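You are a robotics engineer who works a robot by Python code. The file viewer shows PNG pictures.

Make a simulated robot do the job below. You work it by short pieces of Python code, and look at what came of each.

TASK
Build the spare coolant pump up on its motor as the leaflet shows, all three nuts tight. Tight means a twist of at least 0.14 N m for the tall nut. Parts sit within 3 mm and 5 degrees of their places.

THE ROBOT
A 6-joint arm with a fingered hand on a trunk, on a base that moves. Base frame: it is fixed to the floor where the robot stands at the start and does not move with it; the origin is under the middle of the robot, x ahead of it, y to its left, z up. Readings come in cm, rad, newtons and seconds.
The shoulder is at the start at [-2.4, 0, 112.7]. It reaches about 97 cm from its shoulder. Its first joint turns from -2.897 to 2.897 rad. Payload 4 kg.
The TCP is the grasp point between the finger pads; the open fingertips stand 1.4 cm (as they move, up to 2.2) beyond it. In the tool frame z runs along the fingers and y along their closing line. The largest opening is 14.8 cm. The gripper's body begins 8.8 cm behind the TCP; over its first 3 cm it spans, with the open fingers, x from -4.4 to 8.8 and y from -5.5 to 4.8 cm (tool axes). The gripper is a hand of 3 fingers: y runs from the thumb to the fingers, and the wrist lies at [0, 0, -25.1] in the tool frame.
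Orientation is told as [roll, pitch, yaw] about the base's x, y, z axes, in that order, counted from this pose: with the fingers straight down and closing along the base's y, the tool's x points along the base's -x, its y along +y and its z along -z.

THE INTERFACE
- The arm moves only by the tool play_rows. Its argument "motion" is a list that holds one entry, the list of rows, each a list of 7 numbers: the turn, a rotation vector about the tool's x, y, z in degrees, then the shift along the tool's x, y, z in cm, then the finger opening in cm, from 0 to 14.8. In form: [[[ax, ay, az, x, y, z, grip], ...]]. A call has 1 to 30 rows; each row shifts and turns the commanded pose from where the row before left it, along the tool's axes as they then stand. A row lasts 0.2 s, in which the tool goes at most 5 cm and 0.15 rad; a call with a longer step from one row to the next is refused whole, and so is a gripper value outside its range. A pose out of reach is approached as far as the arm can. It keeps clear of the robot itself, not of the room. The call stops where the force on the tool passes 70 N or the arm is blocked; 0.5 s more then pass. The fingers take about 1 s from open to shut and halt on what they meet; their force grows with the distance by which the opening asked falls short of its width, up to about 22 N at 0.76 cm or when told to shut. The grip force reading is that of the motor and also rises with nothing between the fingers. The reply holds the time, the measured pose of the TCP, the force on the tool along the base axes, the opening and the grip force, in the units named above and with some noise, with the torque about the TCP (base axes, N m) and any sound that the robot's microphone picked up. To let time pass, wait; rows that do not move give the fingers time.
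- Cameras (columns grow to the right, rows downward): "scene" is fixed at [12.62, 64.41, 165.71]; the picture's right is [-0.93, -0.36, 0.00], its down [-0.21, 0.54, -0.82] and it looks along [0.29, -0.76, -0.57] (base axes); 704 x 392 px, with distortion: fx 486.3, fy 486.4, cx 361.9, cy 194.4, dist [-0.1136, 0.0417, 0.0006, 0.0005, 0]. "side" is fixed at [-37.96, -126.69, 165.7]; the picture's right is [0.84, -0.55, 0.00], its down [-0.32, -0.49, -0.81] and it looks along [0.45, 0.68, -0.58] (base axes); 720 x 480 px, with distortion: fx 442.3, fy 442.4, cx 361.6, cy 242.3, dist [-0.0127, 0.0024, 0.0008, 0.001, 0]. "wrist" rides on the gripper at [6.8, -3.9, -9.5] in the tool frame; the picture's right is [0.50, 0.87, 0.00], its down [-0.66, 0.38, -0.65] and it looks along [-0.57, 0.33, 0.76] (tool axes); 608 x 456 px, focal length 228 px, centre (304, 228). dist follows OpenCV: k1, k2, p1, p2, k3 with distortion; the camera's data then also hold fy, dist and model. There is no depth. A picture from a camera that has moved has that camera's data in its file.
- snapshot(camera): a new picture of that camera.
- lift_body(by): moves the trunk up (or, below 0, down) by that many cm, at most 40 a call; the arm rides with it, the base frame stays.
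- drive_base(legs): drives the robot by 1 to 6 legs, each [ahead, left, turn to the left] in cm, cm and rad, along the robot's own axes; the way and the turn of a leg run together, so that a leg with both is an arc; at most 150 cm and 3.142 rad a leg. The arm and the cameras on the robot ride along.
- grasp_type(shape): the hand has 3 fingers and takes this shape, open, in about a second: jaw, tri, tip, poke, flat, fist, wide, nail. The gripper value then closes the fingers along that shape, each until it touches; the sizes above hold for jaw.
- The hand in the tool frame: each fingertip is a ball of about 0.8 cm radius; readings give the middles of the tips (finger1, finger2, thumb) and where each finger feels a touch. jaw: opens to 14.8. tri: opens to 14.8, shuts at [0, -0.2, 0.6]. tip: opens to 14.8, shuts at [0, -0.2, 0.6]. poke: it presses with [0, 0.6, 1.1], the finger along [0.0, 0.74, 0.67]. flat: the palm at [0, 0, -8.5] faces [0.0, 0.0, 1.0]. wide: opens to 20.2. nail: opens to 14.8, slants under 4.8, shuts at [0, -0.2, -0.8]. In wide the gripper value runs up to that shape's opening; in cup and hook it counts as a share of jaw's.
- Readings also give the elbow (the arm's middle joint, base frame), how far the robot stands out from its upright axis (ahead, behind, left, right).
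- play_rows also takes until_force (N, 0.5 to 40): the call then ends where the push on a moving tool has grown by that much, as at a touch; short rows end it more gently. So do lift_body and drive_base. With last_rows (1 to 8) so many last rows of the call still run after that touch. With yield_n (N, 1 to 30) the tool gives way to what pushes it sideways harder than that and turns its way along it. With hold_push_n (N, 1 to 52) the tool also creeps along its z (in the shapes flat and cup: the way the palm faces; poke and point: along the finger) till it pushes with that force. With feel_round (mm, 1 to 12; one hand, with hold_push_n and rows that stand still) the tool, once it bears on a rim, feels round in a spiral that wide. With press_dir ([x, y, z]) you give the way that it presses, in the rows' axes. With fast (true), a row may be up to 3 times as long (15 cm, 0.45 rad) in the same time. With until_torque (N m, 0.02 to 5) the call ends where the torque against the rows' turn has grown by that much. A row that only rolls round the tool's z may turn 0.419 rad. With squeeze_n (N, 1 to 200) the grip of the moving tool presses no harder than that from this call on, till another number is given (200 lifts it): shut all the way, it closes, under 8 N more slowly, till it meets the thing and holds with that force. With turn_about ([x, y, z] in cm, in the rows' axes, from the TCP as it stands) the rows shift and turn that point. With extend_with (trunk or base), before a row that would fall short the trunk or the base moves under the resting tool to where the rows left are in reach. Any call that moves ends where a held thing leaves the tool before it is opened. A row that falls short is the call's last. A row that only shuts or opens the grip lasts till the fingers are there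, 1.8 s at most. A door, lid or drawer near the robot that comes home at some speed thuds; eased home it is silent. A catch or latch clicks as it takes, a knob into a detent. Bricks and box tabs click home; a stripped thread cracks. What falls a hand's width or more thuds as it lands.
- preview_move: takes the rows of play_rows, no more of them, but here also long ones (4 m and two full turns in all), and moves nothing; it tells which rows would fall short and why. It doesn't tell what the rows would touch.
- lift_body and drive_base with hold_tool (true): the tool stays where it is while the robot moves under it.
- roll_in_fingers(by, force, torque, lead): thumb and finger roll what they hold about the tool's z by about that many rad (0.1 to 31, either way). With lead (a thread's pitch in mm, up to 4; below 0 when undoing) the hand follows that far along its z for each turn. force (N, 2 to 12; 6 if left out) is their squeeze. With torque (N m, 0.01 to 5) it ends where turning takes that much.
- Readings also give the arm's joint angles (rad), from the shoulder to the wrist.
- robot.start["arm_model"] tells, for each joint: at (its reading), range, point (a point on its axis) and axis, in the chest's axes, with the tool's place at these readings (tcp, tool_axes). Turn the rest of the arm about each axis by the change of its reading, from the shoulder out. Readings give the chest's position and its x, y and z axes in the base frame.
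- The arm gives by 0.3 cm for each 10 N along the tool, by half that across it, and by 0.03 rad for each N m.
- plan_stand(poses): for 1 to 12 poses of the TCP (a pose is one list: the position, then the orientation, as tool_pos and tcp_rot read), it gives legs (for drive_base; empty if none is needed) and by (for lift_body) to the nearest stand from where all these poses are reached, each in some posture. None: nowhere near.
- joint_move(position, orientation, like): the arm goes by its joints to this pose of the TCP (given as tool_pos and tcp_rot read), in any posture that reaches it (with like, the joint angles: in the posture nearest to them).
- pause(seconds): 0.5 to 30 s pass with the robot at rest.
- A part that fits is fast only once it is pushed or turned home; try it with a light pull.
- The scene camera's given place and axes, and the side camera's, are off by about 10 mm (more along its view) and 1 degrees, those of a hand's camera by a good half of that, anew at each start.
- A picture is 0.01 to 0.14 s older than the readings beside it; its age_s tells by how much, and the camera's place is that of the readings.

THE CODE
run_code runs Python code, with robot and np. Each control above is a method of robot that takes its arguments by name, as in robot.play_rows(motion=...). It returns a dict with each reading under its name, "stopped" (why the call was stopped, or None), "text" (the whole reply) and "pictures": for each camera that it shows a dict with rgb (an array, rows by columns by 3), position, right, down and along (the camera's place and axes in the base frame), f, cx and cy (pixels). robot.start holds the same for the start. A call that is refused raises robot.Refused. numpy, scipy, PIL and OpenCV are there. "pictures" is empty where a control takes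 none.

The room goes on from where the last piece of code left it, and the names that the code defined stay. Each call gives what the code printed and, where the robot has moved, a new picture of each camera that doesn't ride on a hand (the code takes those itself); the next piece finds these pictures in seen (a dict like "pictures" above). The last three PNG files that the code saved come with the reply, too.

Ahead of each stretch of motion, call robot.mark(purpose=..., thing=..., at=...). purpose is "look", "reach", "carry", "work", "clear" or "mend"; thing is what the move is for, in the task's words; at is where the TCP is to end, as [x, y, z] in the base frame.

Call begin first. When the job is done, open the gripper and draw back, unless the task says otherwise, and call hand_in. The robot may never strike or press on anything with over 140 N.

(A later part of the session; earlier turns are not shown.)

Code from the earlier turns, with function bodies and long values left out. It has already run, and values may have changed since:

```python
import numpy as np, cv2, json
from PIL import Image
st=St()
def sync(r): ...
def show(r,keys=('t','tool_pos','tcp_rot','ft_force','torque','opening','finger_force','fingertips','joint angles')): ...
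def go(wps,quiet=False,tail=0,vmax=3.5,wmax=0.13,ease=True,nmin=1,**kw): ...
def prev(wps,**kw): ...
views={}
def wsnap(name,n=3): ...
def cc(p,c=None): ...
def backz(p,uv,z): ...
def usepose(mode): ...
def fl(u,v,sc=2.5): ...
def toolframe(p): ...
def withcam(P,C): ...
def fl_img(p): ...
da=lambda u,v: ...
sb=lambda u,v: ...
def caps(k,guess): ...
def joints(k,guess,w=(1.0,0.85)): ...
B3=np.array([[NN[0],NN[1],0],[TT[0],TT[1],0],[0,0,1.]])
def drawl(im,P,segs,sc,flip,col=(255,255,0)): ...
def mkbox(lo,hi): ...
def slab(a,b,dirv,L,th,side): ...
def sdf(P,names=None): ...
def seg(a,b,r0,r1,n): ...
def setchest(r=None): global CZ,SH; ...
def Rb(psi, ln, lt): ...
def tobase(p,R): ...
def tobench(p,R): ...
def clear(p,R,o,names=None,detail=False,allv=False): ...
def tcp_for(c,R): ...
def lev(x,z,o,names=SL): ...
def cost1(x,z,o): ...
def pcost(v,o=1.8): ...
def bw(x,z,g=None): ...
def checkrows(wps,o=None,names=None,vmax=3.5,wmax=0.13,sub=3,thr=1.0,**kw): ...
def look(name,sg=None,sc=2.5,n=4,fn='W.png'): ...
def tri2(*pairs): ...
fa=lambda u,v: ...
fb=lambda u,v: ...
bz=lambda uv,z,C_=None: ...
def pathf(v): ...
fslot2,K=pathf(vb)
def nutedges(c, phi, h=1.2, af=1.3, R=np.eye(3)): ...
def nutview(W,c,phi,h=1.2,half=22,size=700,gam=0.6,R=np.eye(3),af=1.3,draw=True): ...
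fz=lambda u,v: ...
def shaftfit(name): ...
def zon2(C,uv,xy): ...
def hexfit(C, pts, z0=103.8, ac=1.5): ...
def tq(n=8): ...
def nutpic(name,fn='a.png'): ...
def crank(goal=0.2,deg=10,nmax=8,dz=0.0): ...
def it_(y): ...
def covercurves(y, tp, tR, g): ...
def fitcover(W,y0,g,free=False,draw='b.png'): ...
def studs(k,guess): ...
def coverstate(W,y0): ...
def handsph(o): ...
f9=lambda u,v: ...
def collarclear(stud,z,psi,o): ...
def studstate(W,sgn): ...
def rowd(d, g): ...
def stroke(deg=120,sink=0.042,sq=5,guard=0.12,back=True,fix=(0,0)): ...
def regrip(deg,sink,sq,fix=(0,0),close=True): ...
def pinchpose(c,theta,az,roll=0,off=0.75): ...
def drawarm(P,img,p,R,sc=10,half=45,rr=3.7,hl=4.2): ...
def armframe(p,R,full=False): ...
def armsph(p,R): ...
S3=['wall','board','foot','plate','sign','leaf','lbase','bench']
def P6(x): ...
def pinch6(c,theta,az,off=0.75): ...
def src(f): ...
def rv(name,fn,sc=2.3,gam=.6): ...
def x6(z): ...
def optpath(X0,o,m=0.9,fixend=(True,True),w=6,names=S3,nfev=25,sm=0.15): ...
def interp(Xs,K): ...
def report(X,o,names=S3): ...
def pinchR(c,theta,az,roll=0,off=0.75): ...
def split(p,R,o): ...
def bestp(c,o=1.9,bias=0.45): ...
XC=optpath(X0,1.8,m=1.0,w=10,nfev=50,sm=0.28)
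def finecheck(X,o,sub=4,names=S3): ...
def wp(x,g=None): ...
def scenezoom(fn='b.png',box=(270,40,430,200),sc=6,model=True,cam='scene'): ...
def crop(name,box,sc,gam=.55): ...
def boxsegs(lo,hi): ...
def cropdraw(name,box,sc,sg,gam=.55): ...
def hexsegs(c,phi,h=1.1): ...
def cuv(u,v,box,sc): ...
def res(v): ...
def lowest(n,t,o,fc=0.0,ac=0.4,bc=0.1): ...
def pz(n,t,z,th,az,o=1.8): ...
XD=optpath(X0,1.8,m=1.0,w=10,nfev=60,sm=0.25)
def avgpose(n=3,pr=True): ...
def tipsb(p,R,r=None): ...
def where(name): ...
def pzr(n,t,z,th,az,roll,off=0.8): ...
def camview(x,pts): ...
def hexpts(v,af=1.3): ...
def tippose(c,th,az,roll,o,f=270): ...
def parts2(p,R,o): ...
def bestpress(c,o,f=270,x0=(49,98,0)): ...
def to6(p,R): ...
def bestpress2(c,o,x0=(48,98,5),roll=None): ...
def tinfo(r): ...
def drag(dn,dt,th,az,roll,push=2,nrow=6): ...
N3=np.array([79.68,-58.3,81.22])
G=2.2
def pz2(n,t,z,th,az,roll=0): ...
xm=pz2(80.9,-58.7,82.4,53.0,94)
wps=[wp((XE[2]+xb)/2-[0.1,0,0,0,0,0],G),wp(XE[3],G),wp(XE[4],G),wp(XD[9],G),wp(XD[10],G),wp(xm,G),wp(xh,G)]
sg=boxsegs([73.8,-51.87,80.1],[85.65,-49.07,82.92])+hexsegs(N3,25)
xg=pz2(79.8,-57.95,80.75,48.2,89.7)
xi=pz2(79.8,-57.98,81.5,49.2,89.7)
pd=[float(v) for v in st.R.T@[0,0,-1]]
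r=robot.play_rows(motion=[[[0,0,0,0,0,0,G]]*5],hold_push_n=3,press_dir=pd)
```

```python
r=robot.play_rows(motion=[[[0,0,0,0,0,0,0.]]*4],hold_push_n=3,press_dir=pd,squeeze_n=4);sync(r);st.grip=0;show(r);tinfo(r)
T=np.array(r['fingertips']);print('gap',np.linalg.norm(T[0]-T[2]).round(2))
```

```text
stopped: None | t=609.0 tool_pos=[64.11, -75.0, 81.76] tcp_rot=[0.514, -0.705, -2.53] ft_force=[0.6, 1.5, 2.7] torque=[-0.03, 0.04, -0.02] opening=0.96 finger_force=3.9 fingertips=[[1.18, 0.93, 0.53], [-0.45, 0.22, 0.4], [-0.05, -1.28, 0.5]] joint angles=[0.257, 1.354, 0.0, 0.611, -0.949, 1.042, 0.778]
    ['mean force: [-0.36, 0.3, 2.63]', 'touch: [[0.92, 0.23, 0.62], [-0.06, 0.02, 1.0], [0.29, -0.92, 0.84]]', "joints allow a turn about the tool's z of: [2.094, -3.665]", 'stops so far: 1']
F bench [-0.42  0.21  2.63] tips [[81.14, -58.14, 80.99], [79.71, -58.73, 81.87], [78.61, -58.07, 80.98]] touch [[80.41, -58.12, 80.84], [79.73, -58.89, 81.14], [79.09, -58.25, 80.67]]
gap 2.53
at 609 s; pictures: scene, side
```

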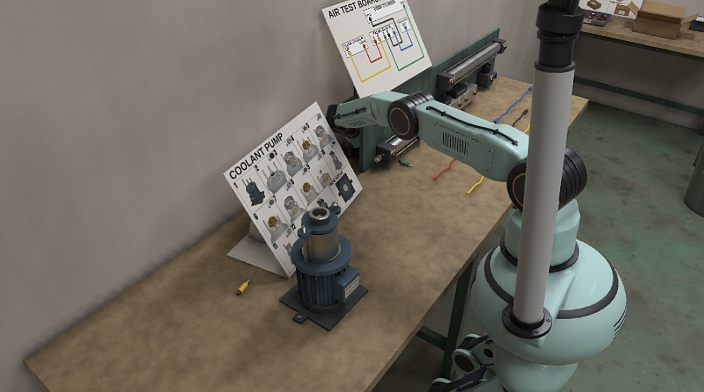

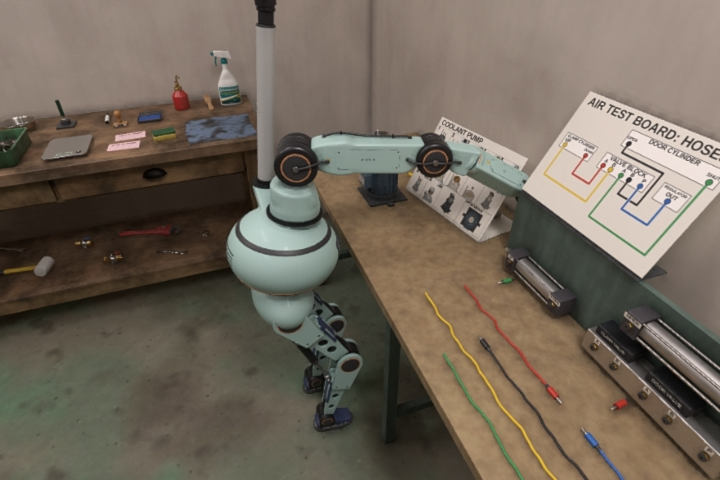

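```python
r=robot.play_rows(motion=[[[0,0,0,0,0,0,0.4]]*3],squeeze_n=5);st.last=r;st.grip=0.4;show(r);tinfo(r)
T=np.array(r['fingertips']);print('gap',np.linalg.norm(T[0]-T[2]).round(2))
```

```text
stopped: None | t=609.8 tool_pos=[64.12, -75.01, 81.76] tcp_rot=[0.516, -0.702, -2.53] ft_force=[0.1, -0.1, 2.5] torque=[-0.01, 0.02, 0.01] opening=0.94 finger_force=4.7 fingertips=[[1.25, 0.84, 0.58], [-0.45, 0.22, 0.4], [-0.05, -1.28, 0.5]] joint angles=[0.257, 1.354, 0.0, 0.611, -0.949, 1.042, 0.778]
    ['mean force: [0.03, 0.53, 3.09]', 'touch: [[0.88, 0.26, 0.57], [-0.04, 0.05, 1.02], [0.34, -0.96, 0.67]]', "joints allow a turn about the tool's z of: [2.094, -3.665]", 'stops so far: 1']
F bench [-0.09  0.52  3.09] tips [[81.11, -58.11, 80.88], [79.72, -58.74, 81.87], [78.63, -58.08, 80.98]] touch [[80.43, -58.12, 80.91], [79.78, -58.91, 81.13], [79.1, -58.09, 80.73]]
gap 2.49
at 610 s; pictures: scene, side
```

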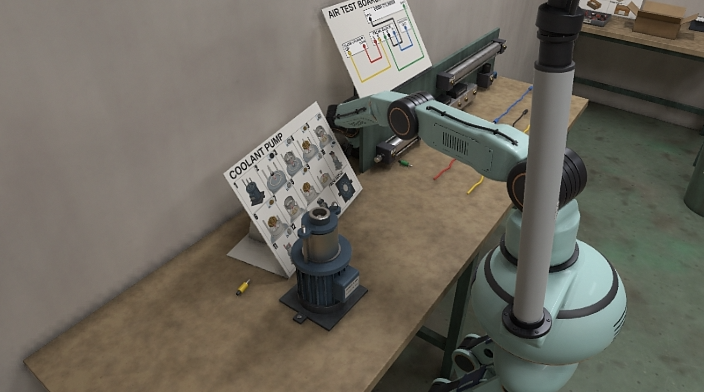

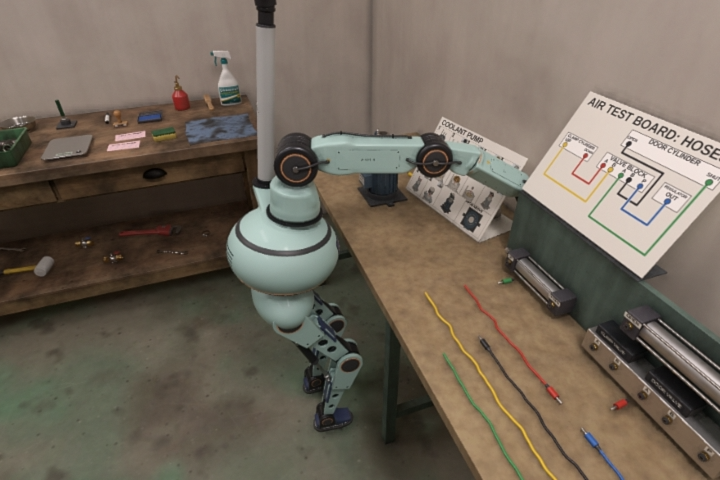

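```python
robot.mark(purpose='carry',thing='second stud nut (out from behind the foot)',at=[float(v) for v in np.round(bw([79.5,-37.65,183,0,0],81.5)[0],1)])
def ginfo(r):
    T=np.array(r['fingertips']);print(r['t'],'z',r['tool_pos'][2],'gap',np.linalg.norm(T[0]-T[2]).round(2),'rho',np.hypot(T[:,0],T[:,1]).round(2),'ff',r['finger_force'],'touch',r.get('touch'),r['stopped']);tinfo(r)
r=robot.play_rows(motion=[[[0,0,0,0,0,0,0.4]]*3],squeeze_n=2.5);st.last=r;ginfo(r)
r=go([(st.p+[0,0,0.35],None,0.4)],vmax=0.1,tail=4,quiet=True);ginfo(r)
```

```text
610.6 z 81.72 gap 2.42 rho [1.47 0.54 1.28] ff 3.1 touch [[0.99, 0.24, 0.56], [-0.02, -0.01, 0.93], [0.3, -1.0, 0.8]] None
F bench [0.18 0.39 2.78] tips [[81.03, -58.14, 80.77], [79.88, -58.82, 81.8], [78.61, -58.1, 80.94]] touch [[80.45, -58.07, 80.8], [79.72, -58.84, 81.11], [79.03, -58.22, 80.62]]
612.5 z 82.07 gap 2.49 rho [1.47 0.51 1.38] ff 2.2 touch [[1.05, 0.26, 0.5], None, [0.32, -0.82, 0.55]] None
F bench [ 0.33 -0.06 -0.33] tips [[80.9, -58.27, 81.12], [79.54, -58.85, 82.22], [78.42, -58.21, 81.21]] touch [[80.37, -58.13, 81.16], None, [79.07, -58.21, 81.19]]
at 613 s; pictures: scene, side
```

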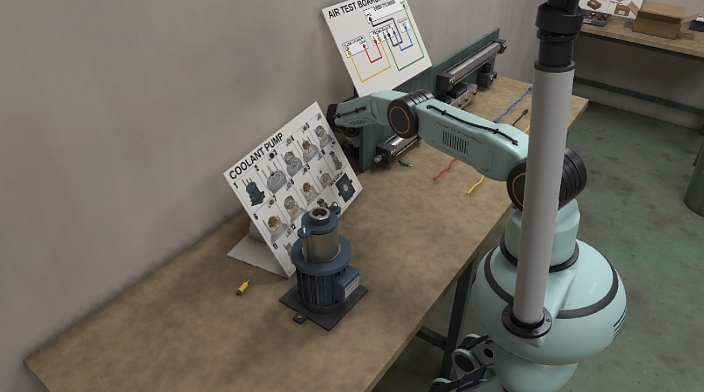

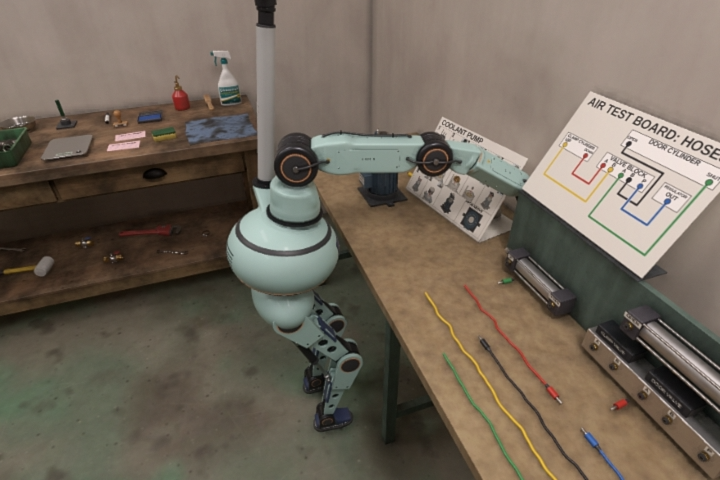

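```python
r=go([wp(pz2(79.75,-58.1,81.7,49.7,89.8),0.4),wp(pz2(80.1,-58.4,82.3,51.8,91.3),0.4)],vmax=0.3,wmax=0.02,tail=5,quiet=True);ginfo(r)
pp,Rt,X=where('W119');W=wsnap('W119',6);usepose('pic')
Image.fromarray(crop('W119',(230,160,400,290),7,.45)).save('a.png')
```

```text
615.0 z 83.2 gap 2.56 rho [1.53 0.51 1.38] ff 2.8 touch [[1.01, 0.36, 0.51], None, [0.27, -0.84, 0.55]] None
F bench [ 0.27 -0.18 -0.3 ] tips [[81.34, -58.56, 82.36], [79.93, -59.29, 83.38], [78.79, -58.74, 82.34]] touch [[80.81, -58.66, 82.34], None, [79.4, -58.74, 82.34]]
cmd [ 80.1  -58.54  83.37] tool [ 79.99 -58.71  83.2 ] pic [ 80.   -58.62  83.26] pic/Rt [ 80.01 -58.62  83.26]
tips [[81.35, -58.47, 82.42], [79.95, -59.2, 83.44], [78.8, -58.65, 82.4]] mid [ 80.08 -58.56  82.41]
([(0.65, 'plate', 'hous')], np.float64(70.5))
at 615 s; pictures: scene, side, a.png
```

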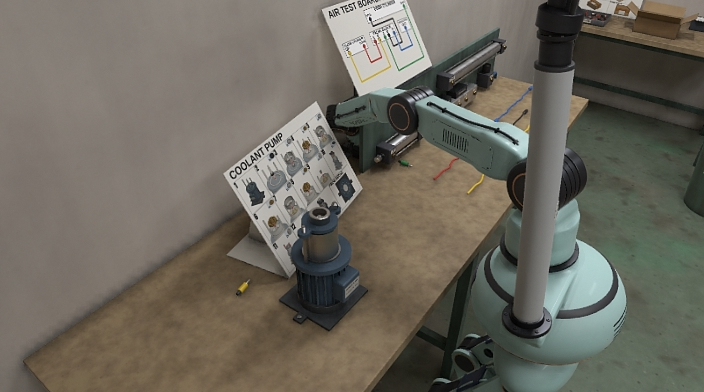

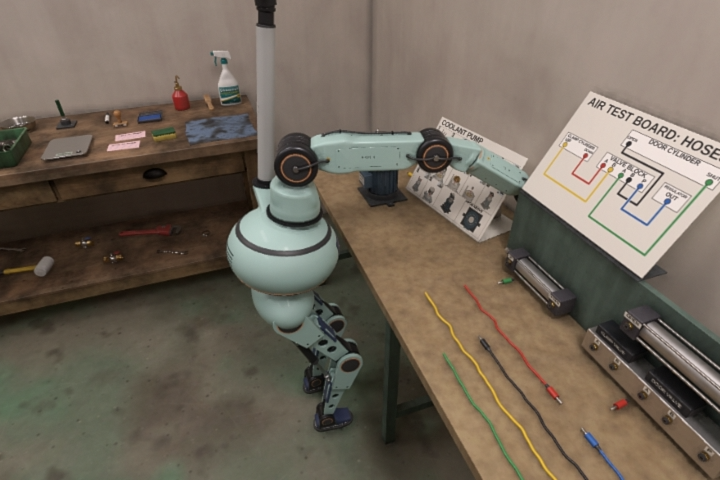

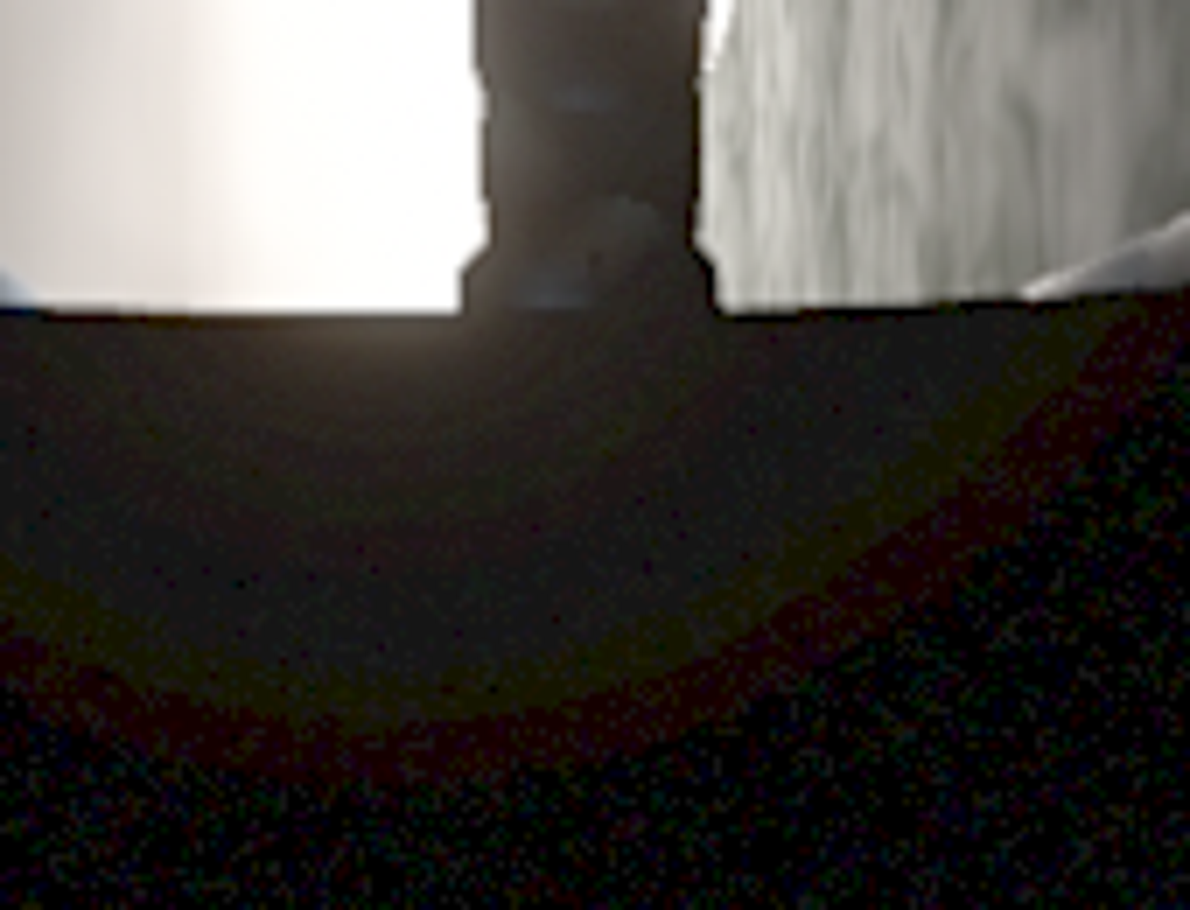

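```python
wps=[wp(xm,0.4),wp(XD[10],0.4),wp(XD[9],0.4),wp(XD[8],0.4),wp(XD[7],0.4),wp(XD[6],0.4),wp(XD[5],0.4)]
checkrows(wps,1.4,S3,vmax=0.9,wmax=0.05)
r=go(wps,vmax=0.9,wmax=0.05,until_force=4,tail=1,quiet=True);ginfo(r)
pp,Rt,X=where('W120');W=wsnap('W120',12);usepose('pic')
Image.fromarray(crop('W120',(272,205,352,295),12,.45)).save('a.png')
```

```text
15 rows; min 0.72 row 12 [ 85.4 -58.2  86.4] ([(0.72, 'leaf', 'hous'), (0.85, 'plate', 'hous'), (0.87, 'board', 'neck'), (0.93, 'foot', 'cam'), (1.02, 'wall', 'f30')], np.float64(67.8))
618.8 z 86.87 gap 2.56 rho [1.53 0.51 1.38] ff 2.4 touch [[0.98, 0.27, 0.51], None, [0.31, -0.83, 0.57]] None
F bench [ 0.22 -0.05  0.2 ] tips [[86.52, -57.58, 85.77], [85.79, -58.64, 87.14], [84.43, -58.96, 86.27]] touch [[86.03, -57.96, 85.87], None, [84.98, -58.66, 86.12]]
cmd [ 85.56 -58.07  86.86] tool [ 85.53 -58.16  86.87] pic [ 85.66 -58.3   86.81] pic/Rt [ 85.66 -58.3   86.83]
tips [[86.66, -57.71, 85.73], [85.93, -58.78, 87.1], [84.57, -59.09, 86.22]] mid [ 85.61 -58.4   85.98]
([(0.62, 'plate', 'hous'), (0.79, 'board', 'neck')], np.float64(67.7))
at 619 s; pictures: scene, side, a.png
```

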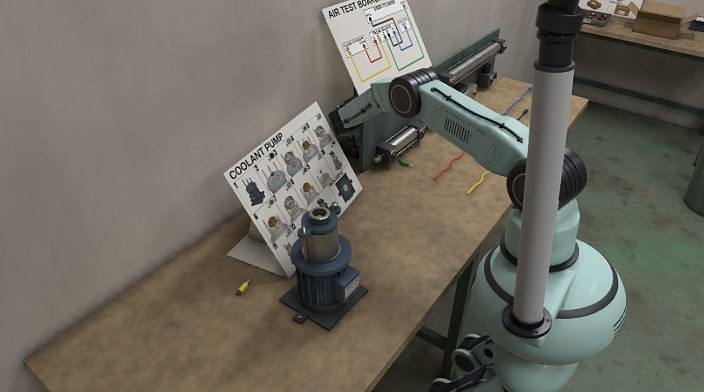

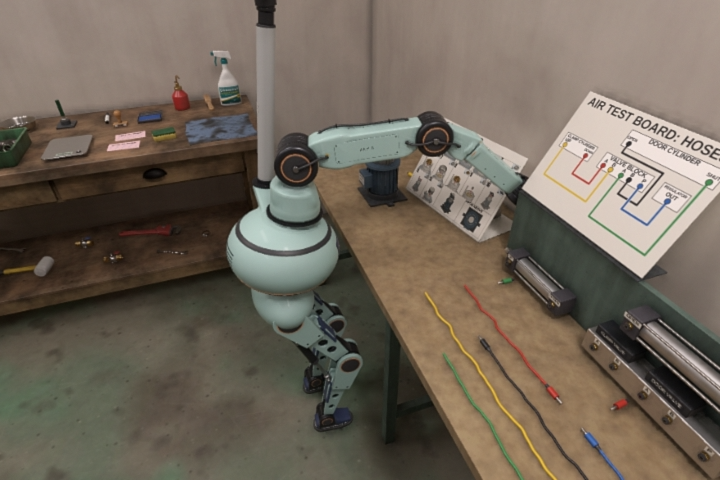

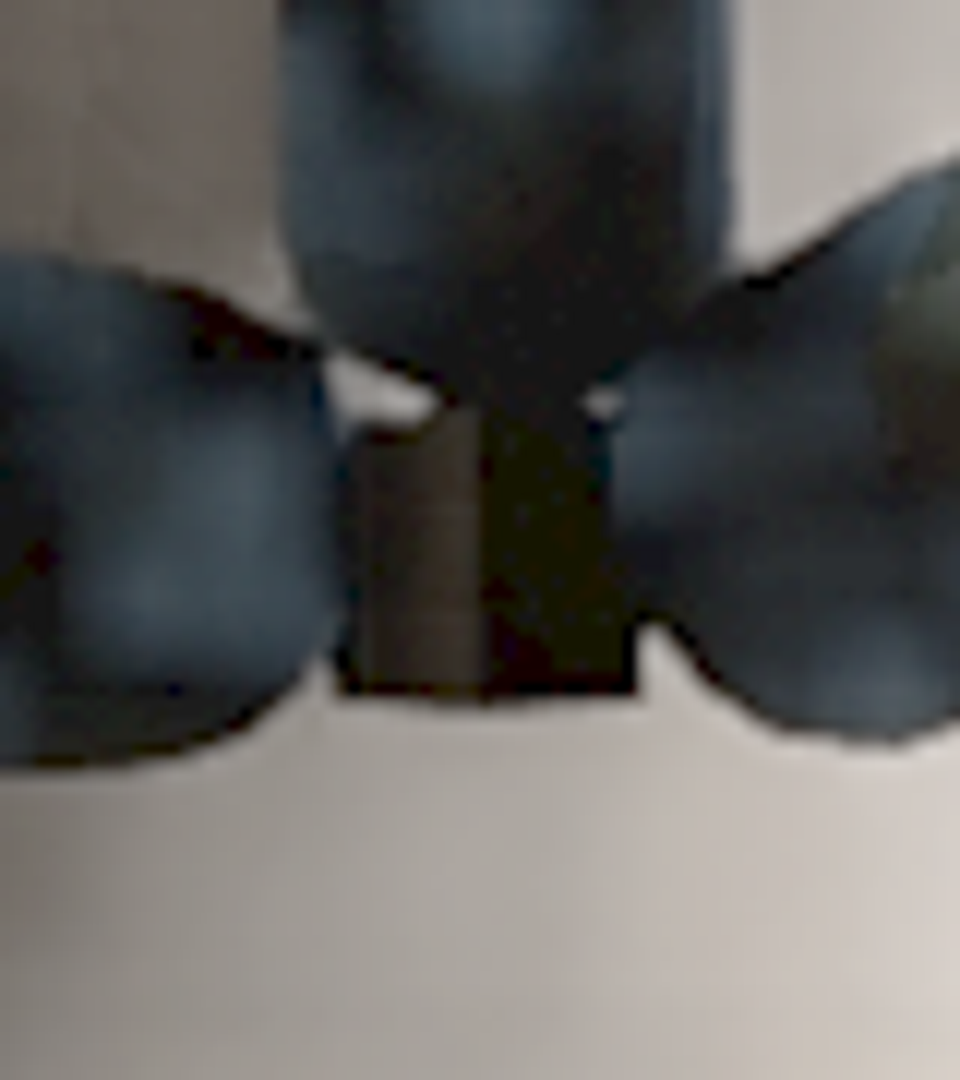

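```python
wps=[wp(x,0.4) for x in XD[4::-1]]+[wp(x,0.4) for x in XC[15:8:-1]]
checkrows(wps,1.4,S3,vmax=1.2,wmax=0.06)
wps2=wps+[wp(x,0.4) for x in XC[8::-1]]+[bw(fslot2(-104),104,0.4)]
checkrows(wps2,1.4,S3,vmax=1.2,wmax=0.065)
r=go(wps2,vmax=1.2,wmax=0.065,until_force=4,quiet=True);ginfo(r)
W=wsnap('W121',6);usepose('pic')
Image.fromarray(crop('W121',(272,205,352,295),12,.7)).save('a.png');rv('W121','b.png')
```

```text
22 rows; min 0.66 row 2 [ 85.8 -55.9  87.5] ([(0.66, 'board', 'neck'), (0.67, 'plate', 'neck'), (0.79, 'leaf', 'hous')], np.float64(66.2))
40 rows; min 0.66 row 2 [ 85.8 -55.6  87.5] ([(0.66, 'board', 'neck'), (0.67, 'plate', 'neck'), (0.81, 'leaf', 'hous')], np.float64(66.0))
635.0 z 104.02 gap 2.62 rho [1.59 0.46 1.38] ff 2.3 touch [[0.97, 0.25, 0.48], None, [0.31, -0.72, 0.59]] None
F bench [-1.04  0.47 -1.2 ] tips [[83.06, -37.71, 103.28], [82.7, -39.47, 103.69], [81.05, -39.4, 103.41]] touch [[82.49, -38.15, 103.41], None, [81.65, -38.97, 103.34]]
at 635 s; pictures: scene, side, a.png, b.png
```

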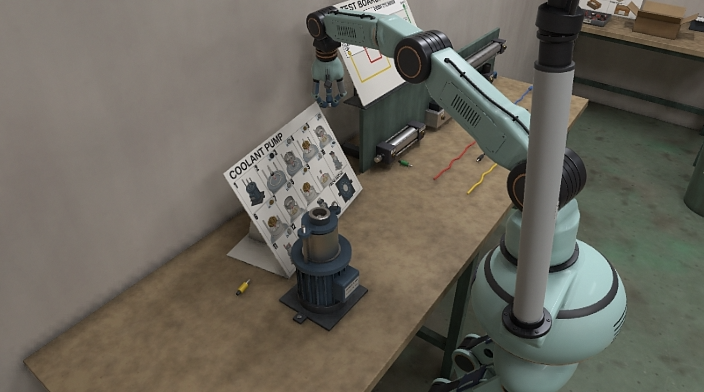

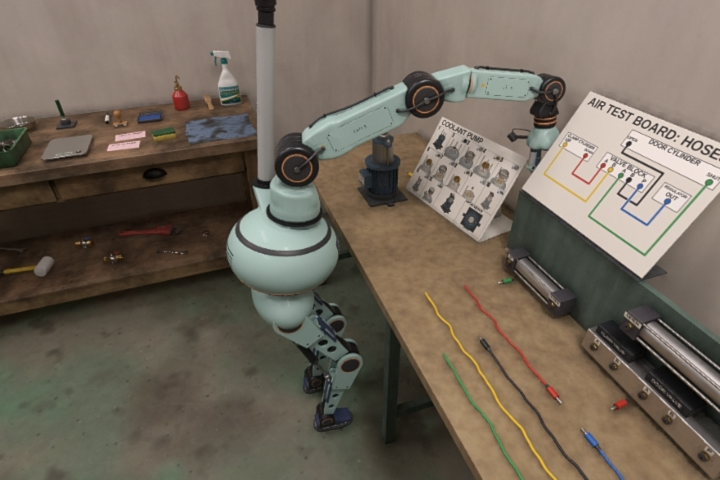

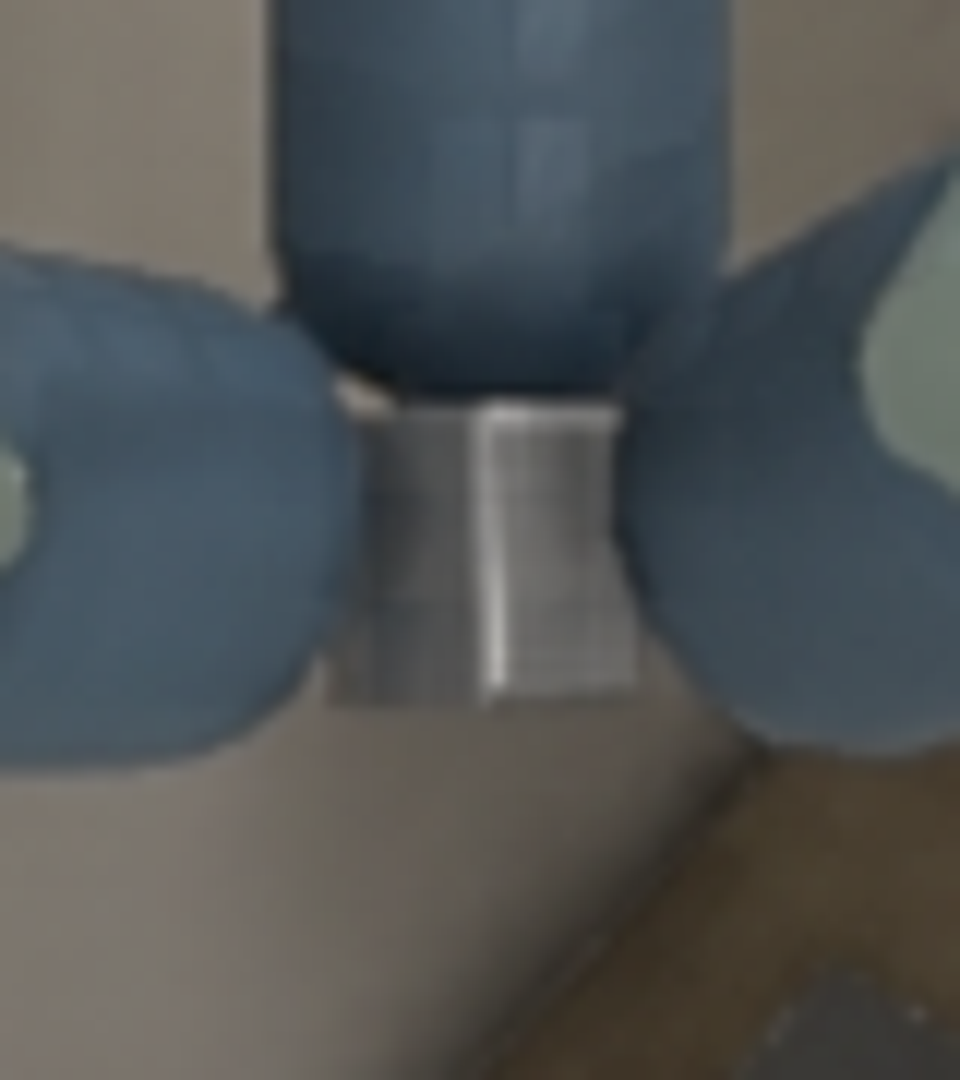

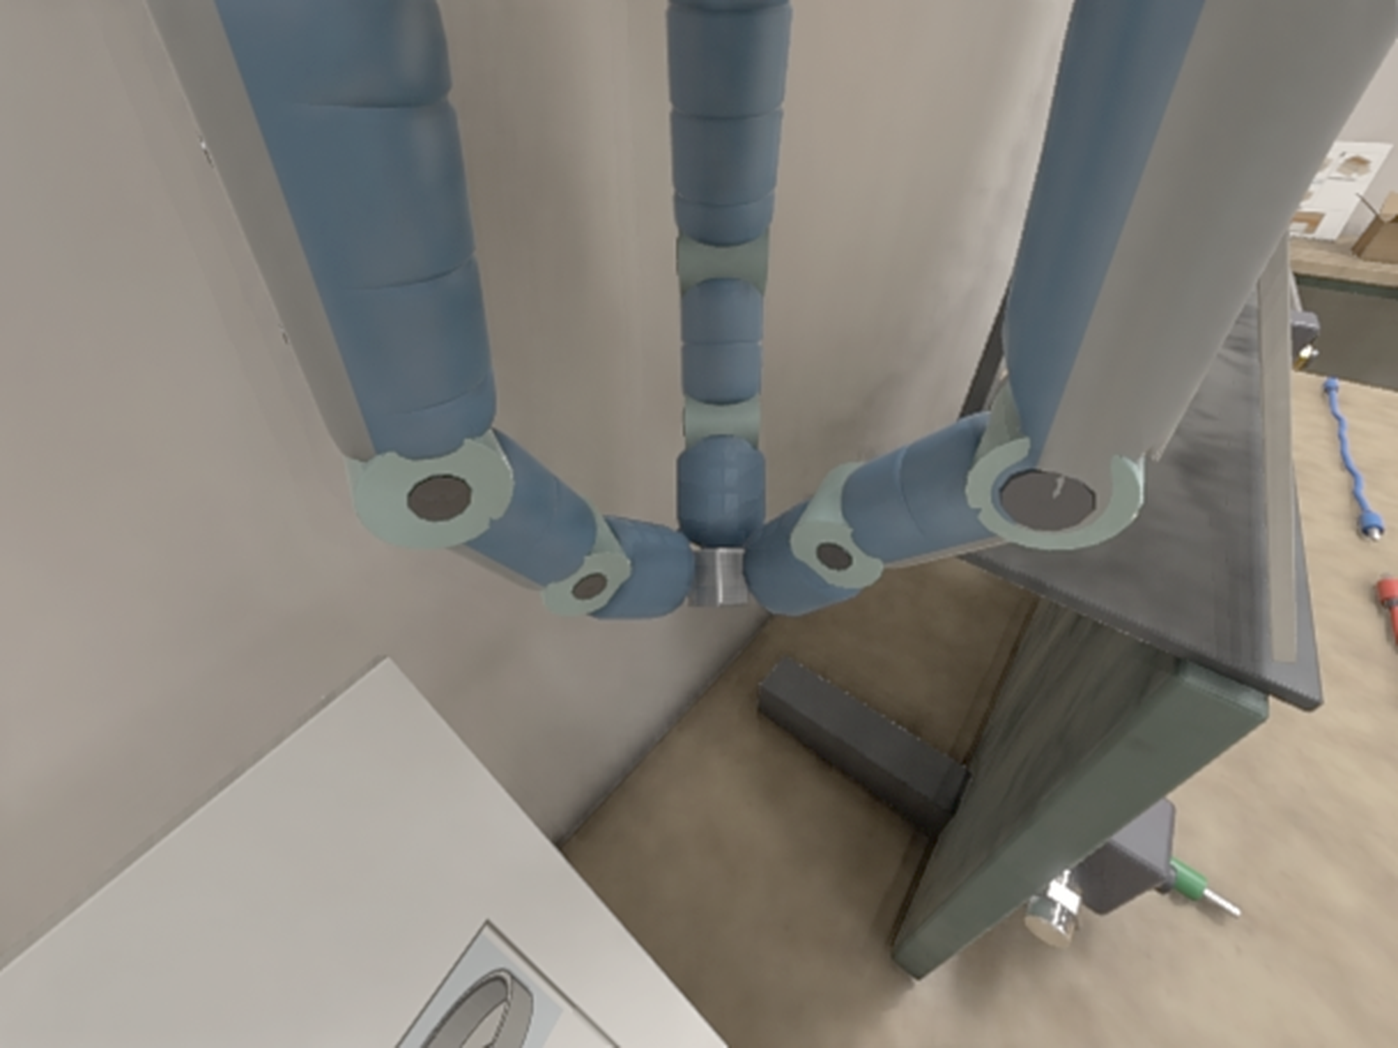

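```python
C=cc(views['W121']);print('leaf corner',(B3@backz(C,fl(388,657,2.3),106.5)[0]).round(2),'plate',(B3@backz(C,fl(1321,706,2.3),102.8)[0]).round(2))
SD=np.array([58.,-27.])
xs1=to6(*pzr(SD[0],SD[1],82.2,38,178,0,off=0.75));xs0=to6(*pzr(SD[0],SD[1],80.7,38,178,0,off=0.75))
wps=[bw([80.8,-37.9,130,-4,7],108,0.4),bw([73,-35.5,142,-8,5],108.5,0.4),bw([64,-31,160,-22,3],100,0.4),bw([59,-28,174,-35,1.5],88,0.4),wp(xs1,0.4)]
checkrows(wps,1.4,None,vmax=3.0,wmax=0.11);prev(wps,vmax=3.0,wmax=0.11);print(clear(*P6(xs0),1.4,None,detail=2))
```

```text
leaf corner [ 81.83 -32.34 106.5 ] plate [ 71.99 -42.85 102.8 ]
17 rows; min 1.4 row 16 [ 58.3 -27.   83.1] ([(1.4, 'bench', 'f270'), (1.4, 'bench', 'f30')], np.float64(32.0))
17 would fall short: row 12, 13, 14, 15, 16, 17 (row 12: the arm can't take that pose from this posture; short by 1.5 cm and 0.035 rad; another posture of the arm reaches the last pose; with extend_with the robot looks for a place from which the rows are in reach)
fingertips at the last pose, as now bent (base frame): [[50.5, -38.5, 82.1], [50.9, -40.0, 83.0], [49.8, -41.0, 82.2]]
([(-0.1, 'bench', 'f270'), (-0.1, 'bench', 'f30'), (1.29, 'bench', 'f150')], np.float64(32.5))
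at 635 s; pictures: scene, side
```

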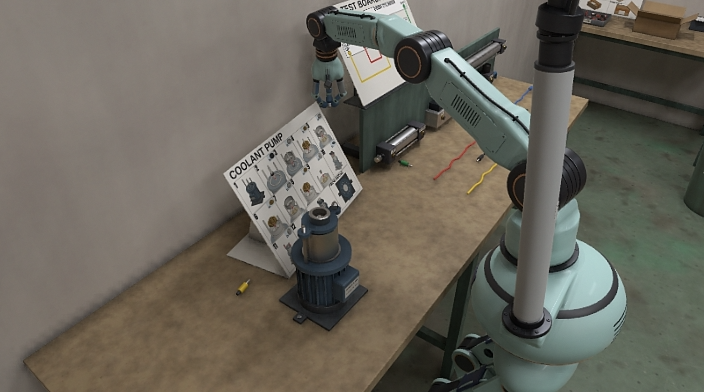

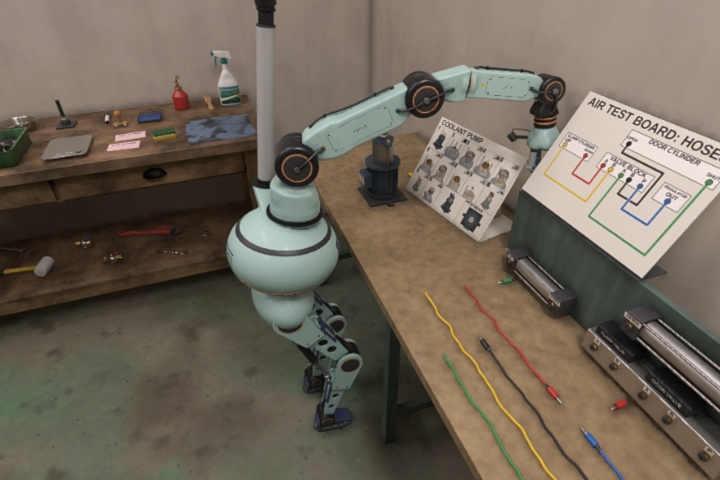

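```python
SD=np.array([58.,-24.])
xs1=to6(*pzr(SD[0],SD[1],81.9,38,240,0,off=0.75));xs0=to6(*pzr(SD[0],SD[1],80.7,38,240,0,off=0.75));print(xs1.round(1))
wps=[bw([80.8,-37.9,130,-4,7],108,0.4),bw([73,-35,150,-5,3],108.5,0.4),bw([64,-29,190,-9,-10],100,0.4),bw([59,-25,228,-16,-27],88,0.4),wp(xs1,0.4)]
checkrows(wps,1.4,None,vmax=3.0,wmax=0.13);prev(wps+[wp(xs0,0.4)],vmax=3.0,wmax=0.13);print(clear(*P6(xs0),1.4,None,detail=2))
```

```text
[ 58.1 -23.8  82.8 239.8 -19.  -32.9]
19 rows; min 1.1 row 18 [ 58.1 -23.8  82.8] ([(1.1, 'bench', 'f270'), (1.1, 'bench', 'f30')], np.float64(42.2))
20 would fall short: row 16, 17, 18, 19 (row 16: joint 6 at its end (1 is at the shoulder); short by 0.9 cm and 0.052 rad; another posture of the arm reaches the last pose; with extend_with the robot looks for a place from which the rows are in reach)
fingertips at the last pose, as now bent (base frame): [[49.9, -35.9, 80.6], [51.4, -36.3, 81.5], [51.7, -37.7, 80.7]]
([(-0.1, 'bench', 'f270'), (-0.1, 'bench', 'f30'), (1.29, 'bench', 'f150')], np.float64(42.5))
at 635 s; pictures: scene, side
```

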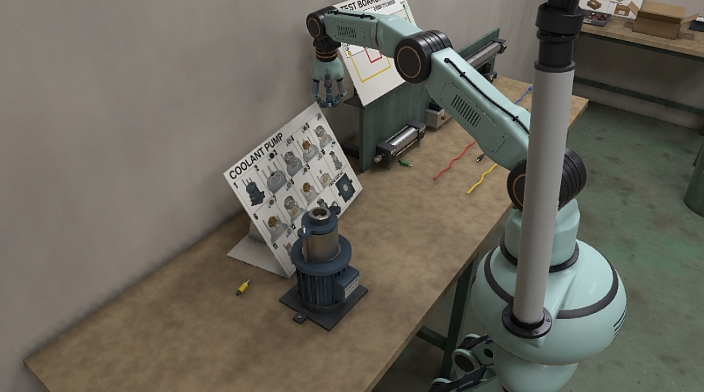

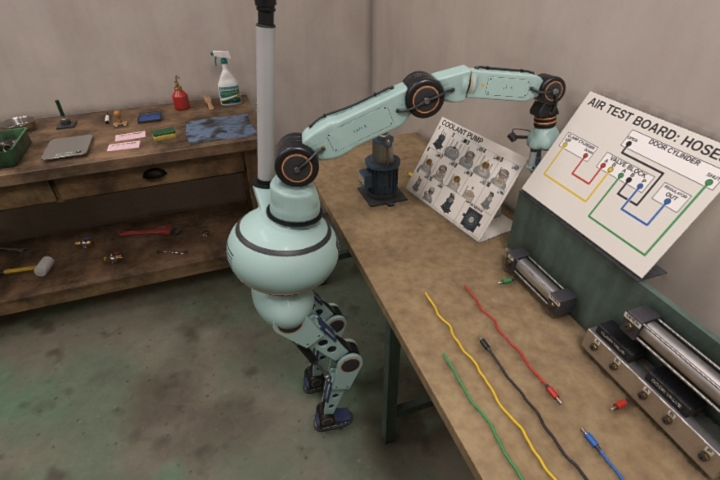

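```python
SD=np.array([58.,-28.])
xs1=to6(*pzr(SD[0],SD[1],81.9,38,115,0,off=0.75));xs0=to6(*pzr(SD[0],SD[1],80.7,38,115,0,off=0.75));print(xs1.round(1))
wps=[bw([80.5,-37.6,125,-4,7],108,0.4),bw([72,-35.5,122,-6,10],108.5,0.4),bw([63,-31.5,118,-10,20],100,0.4),bw([58.7,-28.6,116,-15,31],88,0.4),wp(xs1,0.4)]
checkrows(wps,1.4,None,vmax=3.0,wmax=0.13);prev(wps+[wp(xs0,0.4)],vmax=3.0,wmax=0.13);print(clear(*P6(xs0),1.4,None,detail=2))
```

```text
[ 58.1 -28.2  82.8 114.8 -16.1  34.4]
17 rows; min 1.1 row 16 [ 58.1 -28.2  82.8] ([(1.1, 'bench', 'f270'), (1.1, 'bench', 'f30')], np.float64(40.6))
17 every row is in reach
fingertips at the last pose, as now bent (base frame): [[51.2, -40.5, 80.6], [50.0, -41.6, 81.5], [48.7, -41.0, 80.7]]
([(-0.1, 'bench', 'f270'), (-0.1, 'bench', 'f30'), (1.29, 'bench', 'f150')], np.float64(40.9))
at 635 s; pictures: scene, side
```

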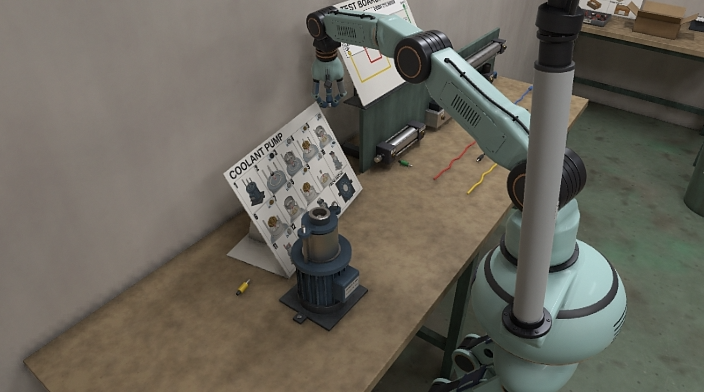

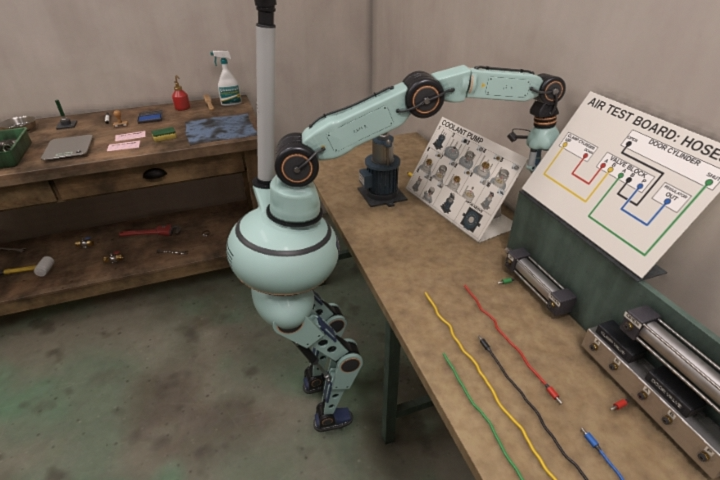

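```python
robot.mark(purpose='carry',thing='second stud nut (stand it on the free bench to grip it straight)',at=[float(v) for v in np.round(wp(xs0)[0],1)])
r=go(wps,vmax=3.0,wmax=0.13,quiet=True);ginfo(r)
if r.get('touch') and r['touch'][0] is not None:
    r=go([wp(xs0,0.4)],vmax=0.18,until_force=1.8,tail=2,quiet=True);ginfo(r)
W=wsnap('W122',6);usepose('pic')
Image.fromarray(crop('W122',(272,205,352,295),12,.7)).save('a.png')
```

```text
638.7 z 82.72 gap 2.62 rho [1.59 0.46 1.38] ff 3.0 touch [[1.03, 0.21, 0.6], None, [0.27, -0.83, 0.61]] None
F bench [0.38 1.84 0.6 ] tips [[59.28, -27.52, 81.82], [58.36, -28.86, 82.68], [56.91, -28.64, 81.88]] touch [[58.61, -27.78, 81.77], None, [57.5, -28.43, 81.84]]
640.6 z 82.05 gap 2.62 rho [1.59 0.46 1.38] ff 3.0 touch [[1.0, 0.24, 0.62], [-0.03, -0.03, 0.98], [0.25, -0.74, 0.62]] stopped in row 7: the force on the tool changed by as much as was asked; the commanded pose now lies on the row's line, as far along as the tool got
F bench [ 0.12 -0.07  1.2 ] tips [[59.25, -27.48, 81.15], [58.33, -28.82, 82.01], [56.88, -28.6, 81.2]] touch [[58.61, -27.78, 81.11], [58.28, -28.84, 81.29], [57.56, -28.41, 81.2]]
at 641 s; pictures: scene, side, a.png
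```

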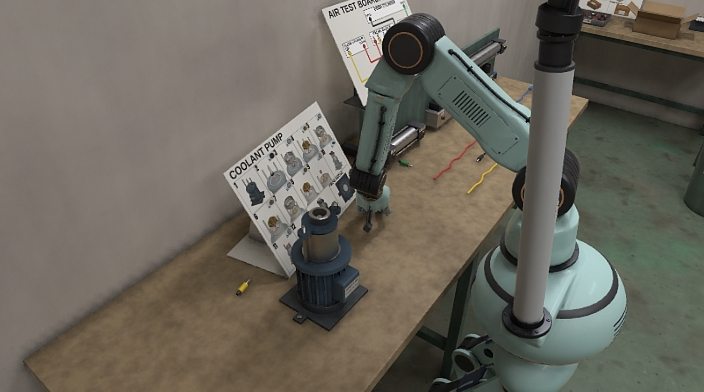

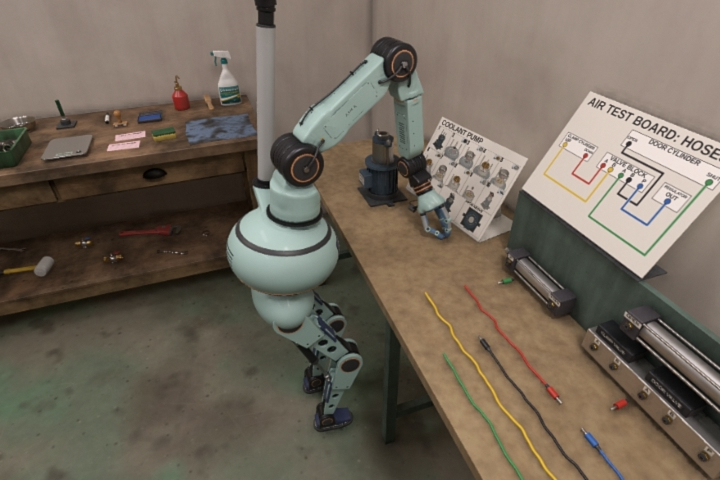

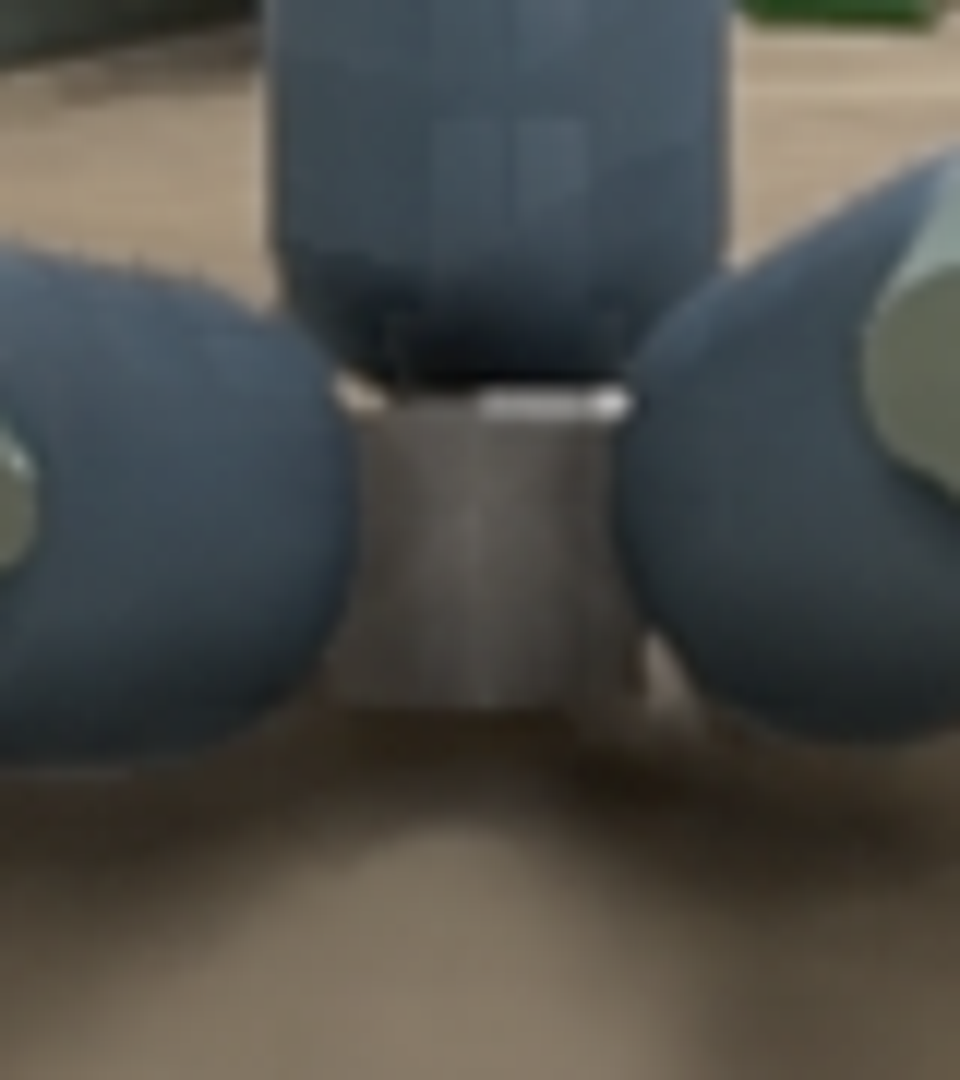

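```python
robot.mark(purpose='reach',thing='second stud nut (straight three-finger grip)',at=[float(v) for v in np.round(bw([57.98,-27.89,145,0,0],81.45)[0],1)])
r=go([(st.p+[0,0,0.15],None,1.9),(st.p+[0,0,0.5],None,2.8)],vmax=0.25,tail=1,quiet=True);ginfo(r)
W=wsnap('W123',4);usepose('pic');Image.fromarray(crop('W123',(262,205,362,315),10,.7)).save('b.png')
wps=[bw([58.0,-28.0,130,-8,17],82.5,2.8),bw([57.98,-27.89,145,0,0],82.1,2.5)]
checkrows(wps,2.8,['bench','pump','leaf'],vmax=1.0,wmax=0.12)
r=go(wps,vmax=1.0,wmax=0.12,tail=1);
W=wsnap('W124',6);usepose('pic');Image.fromarray(crop('W124',(272,210,352,300),12,.7)).save('a.png');print(tobench(*toolframe(W))[0])
```

```text
642.0 z 82.35 gap 3.83 rho [2.25 2.15 2.17] ff 0.2 touch None None
F bench [ 0.25  0.68 -0.2 ] tips [[59.66, -26.99, 81.22], [59.02, -30.14, 83.18], [56.19, -28.62, 81.18]] touch []
9 rows; min 0.63 row 1 [ 58.  -28.2  82.5] ([(0.63, 'bench', 'f30'), (0.75, 'bench', 'f270')], np.float64(40.4))
stopped: None | t=644.2 tool_pos=[49.9, -40.66, 81.98] tcp_rot=[-0.006, 0.003, -1.365] ft_force=[0.3, 0.5, -0.3] torque=[-0.01, -0.01, 0.0] opening=2.33 finger_force=0.1 fingertips=[[1.75, 0.98, 0.64], [-1.87, 1.02, 0.59], [0.03, -1.91, 0.53]] joint angles=[0.147, 0.628, 0.0, 1.972, 0.049, 0.419, -0.635]
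    ["joints allow a turn about the tool's z of: [3.665, -2.269]", 'stops so far: 1']
[ 57.92 -28.06  81.93]
at 644 s; pictures: scene, side, b.png, a.png
```

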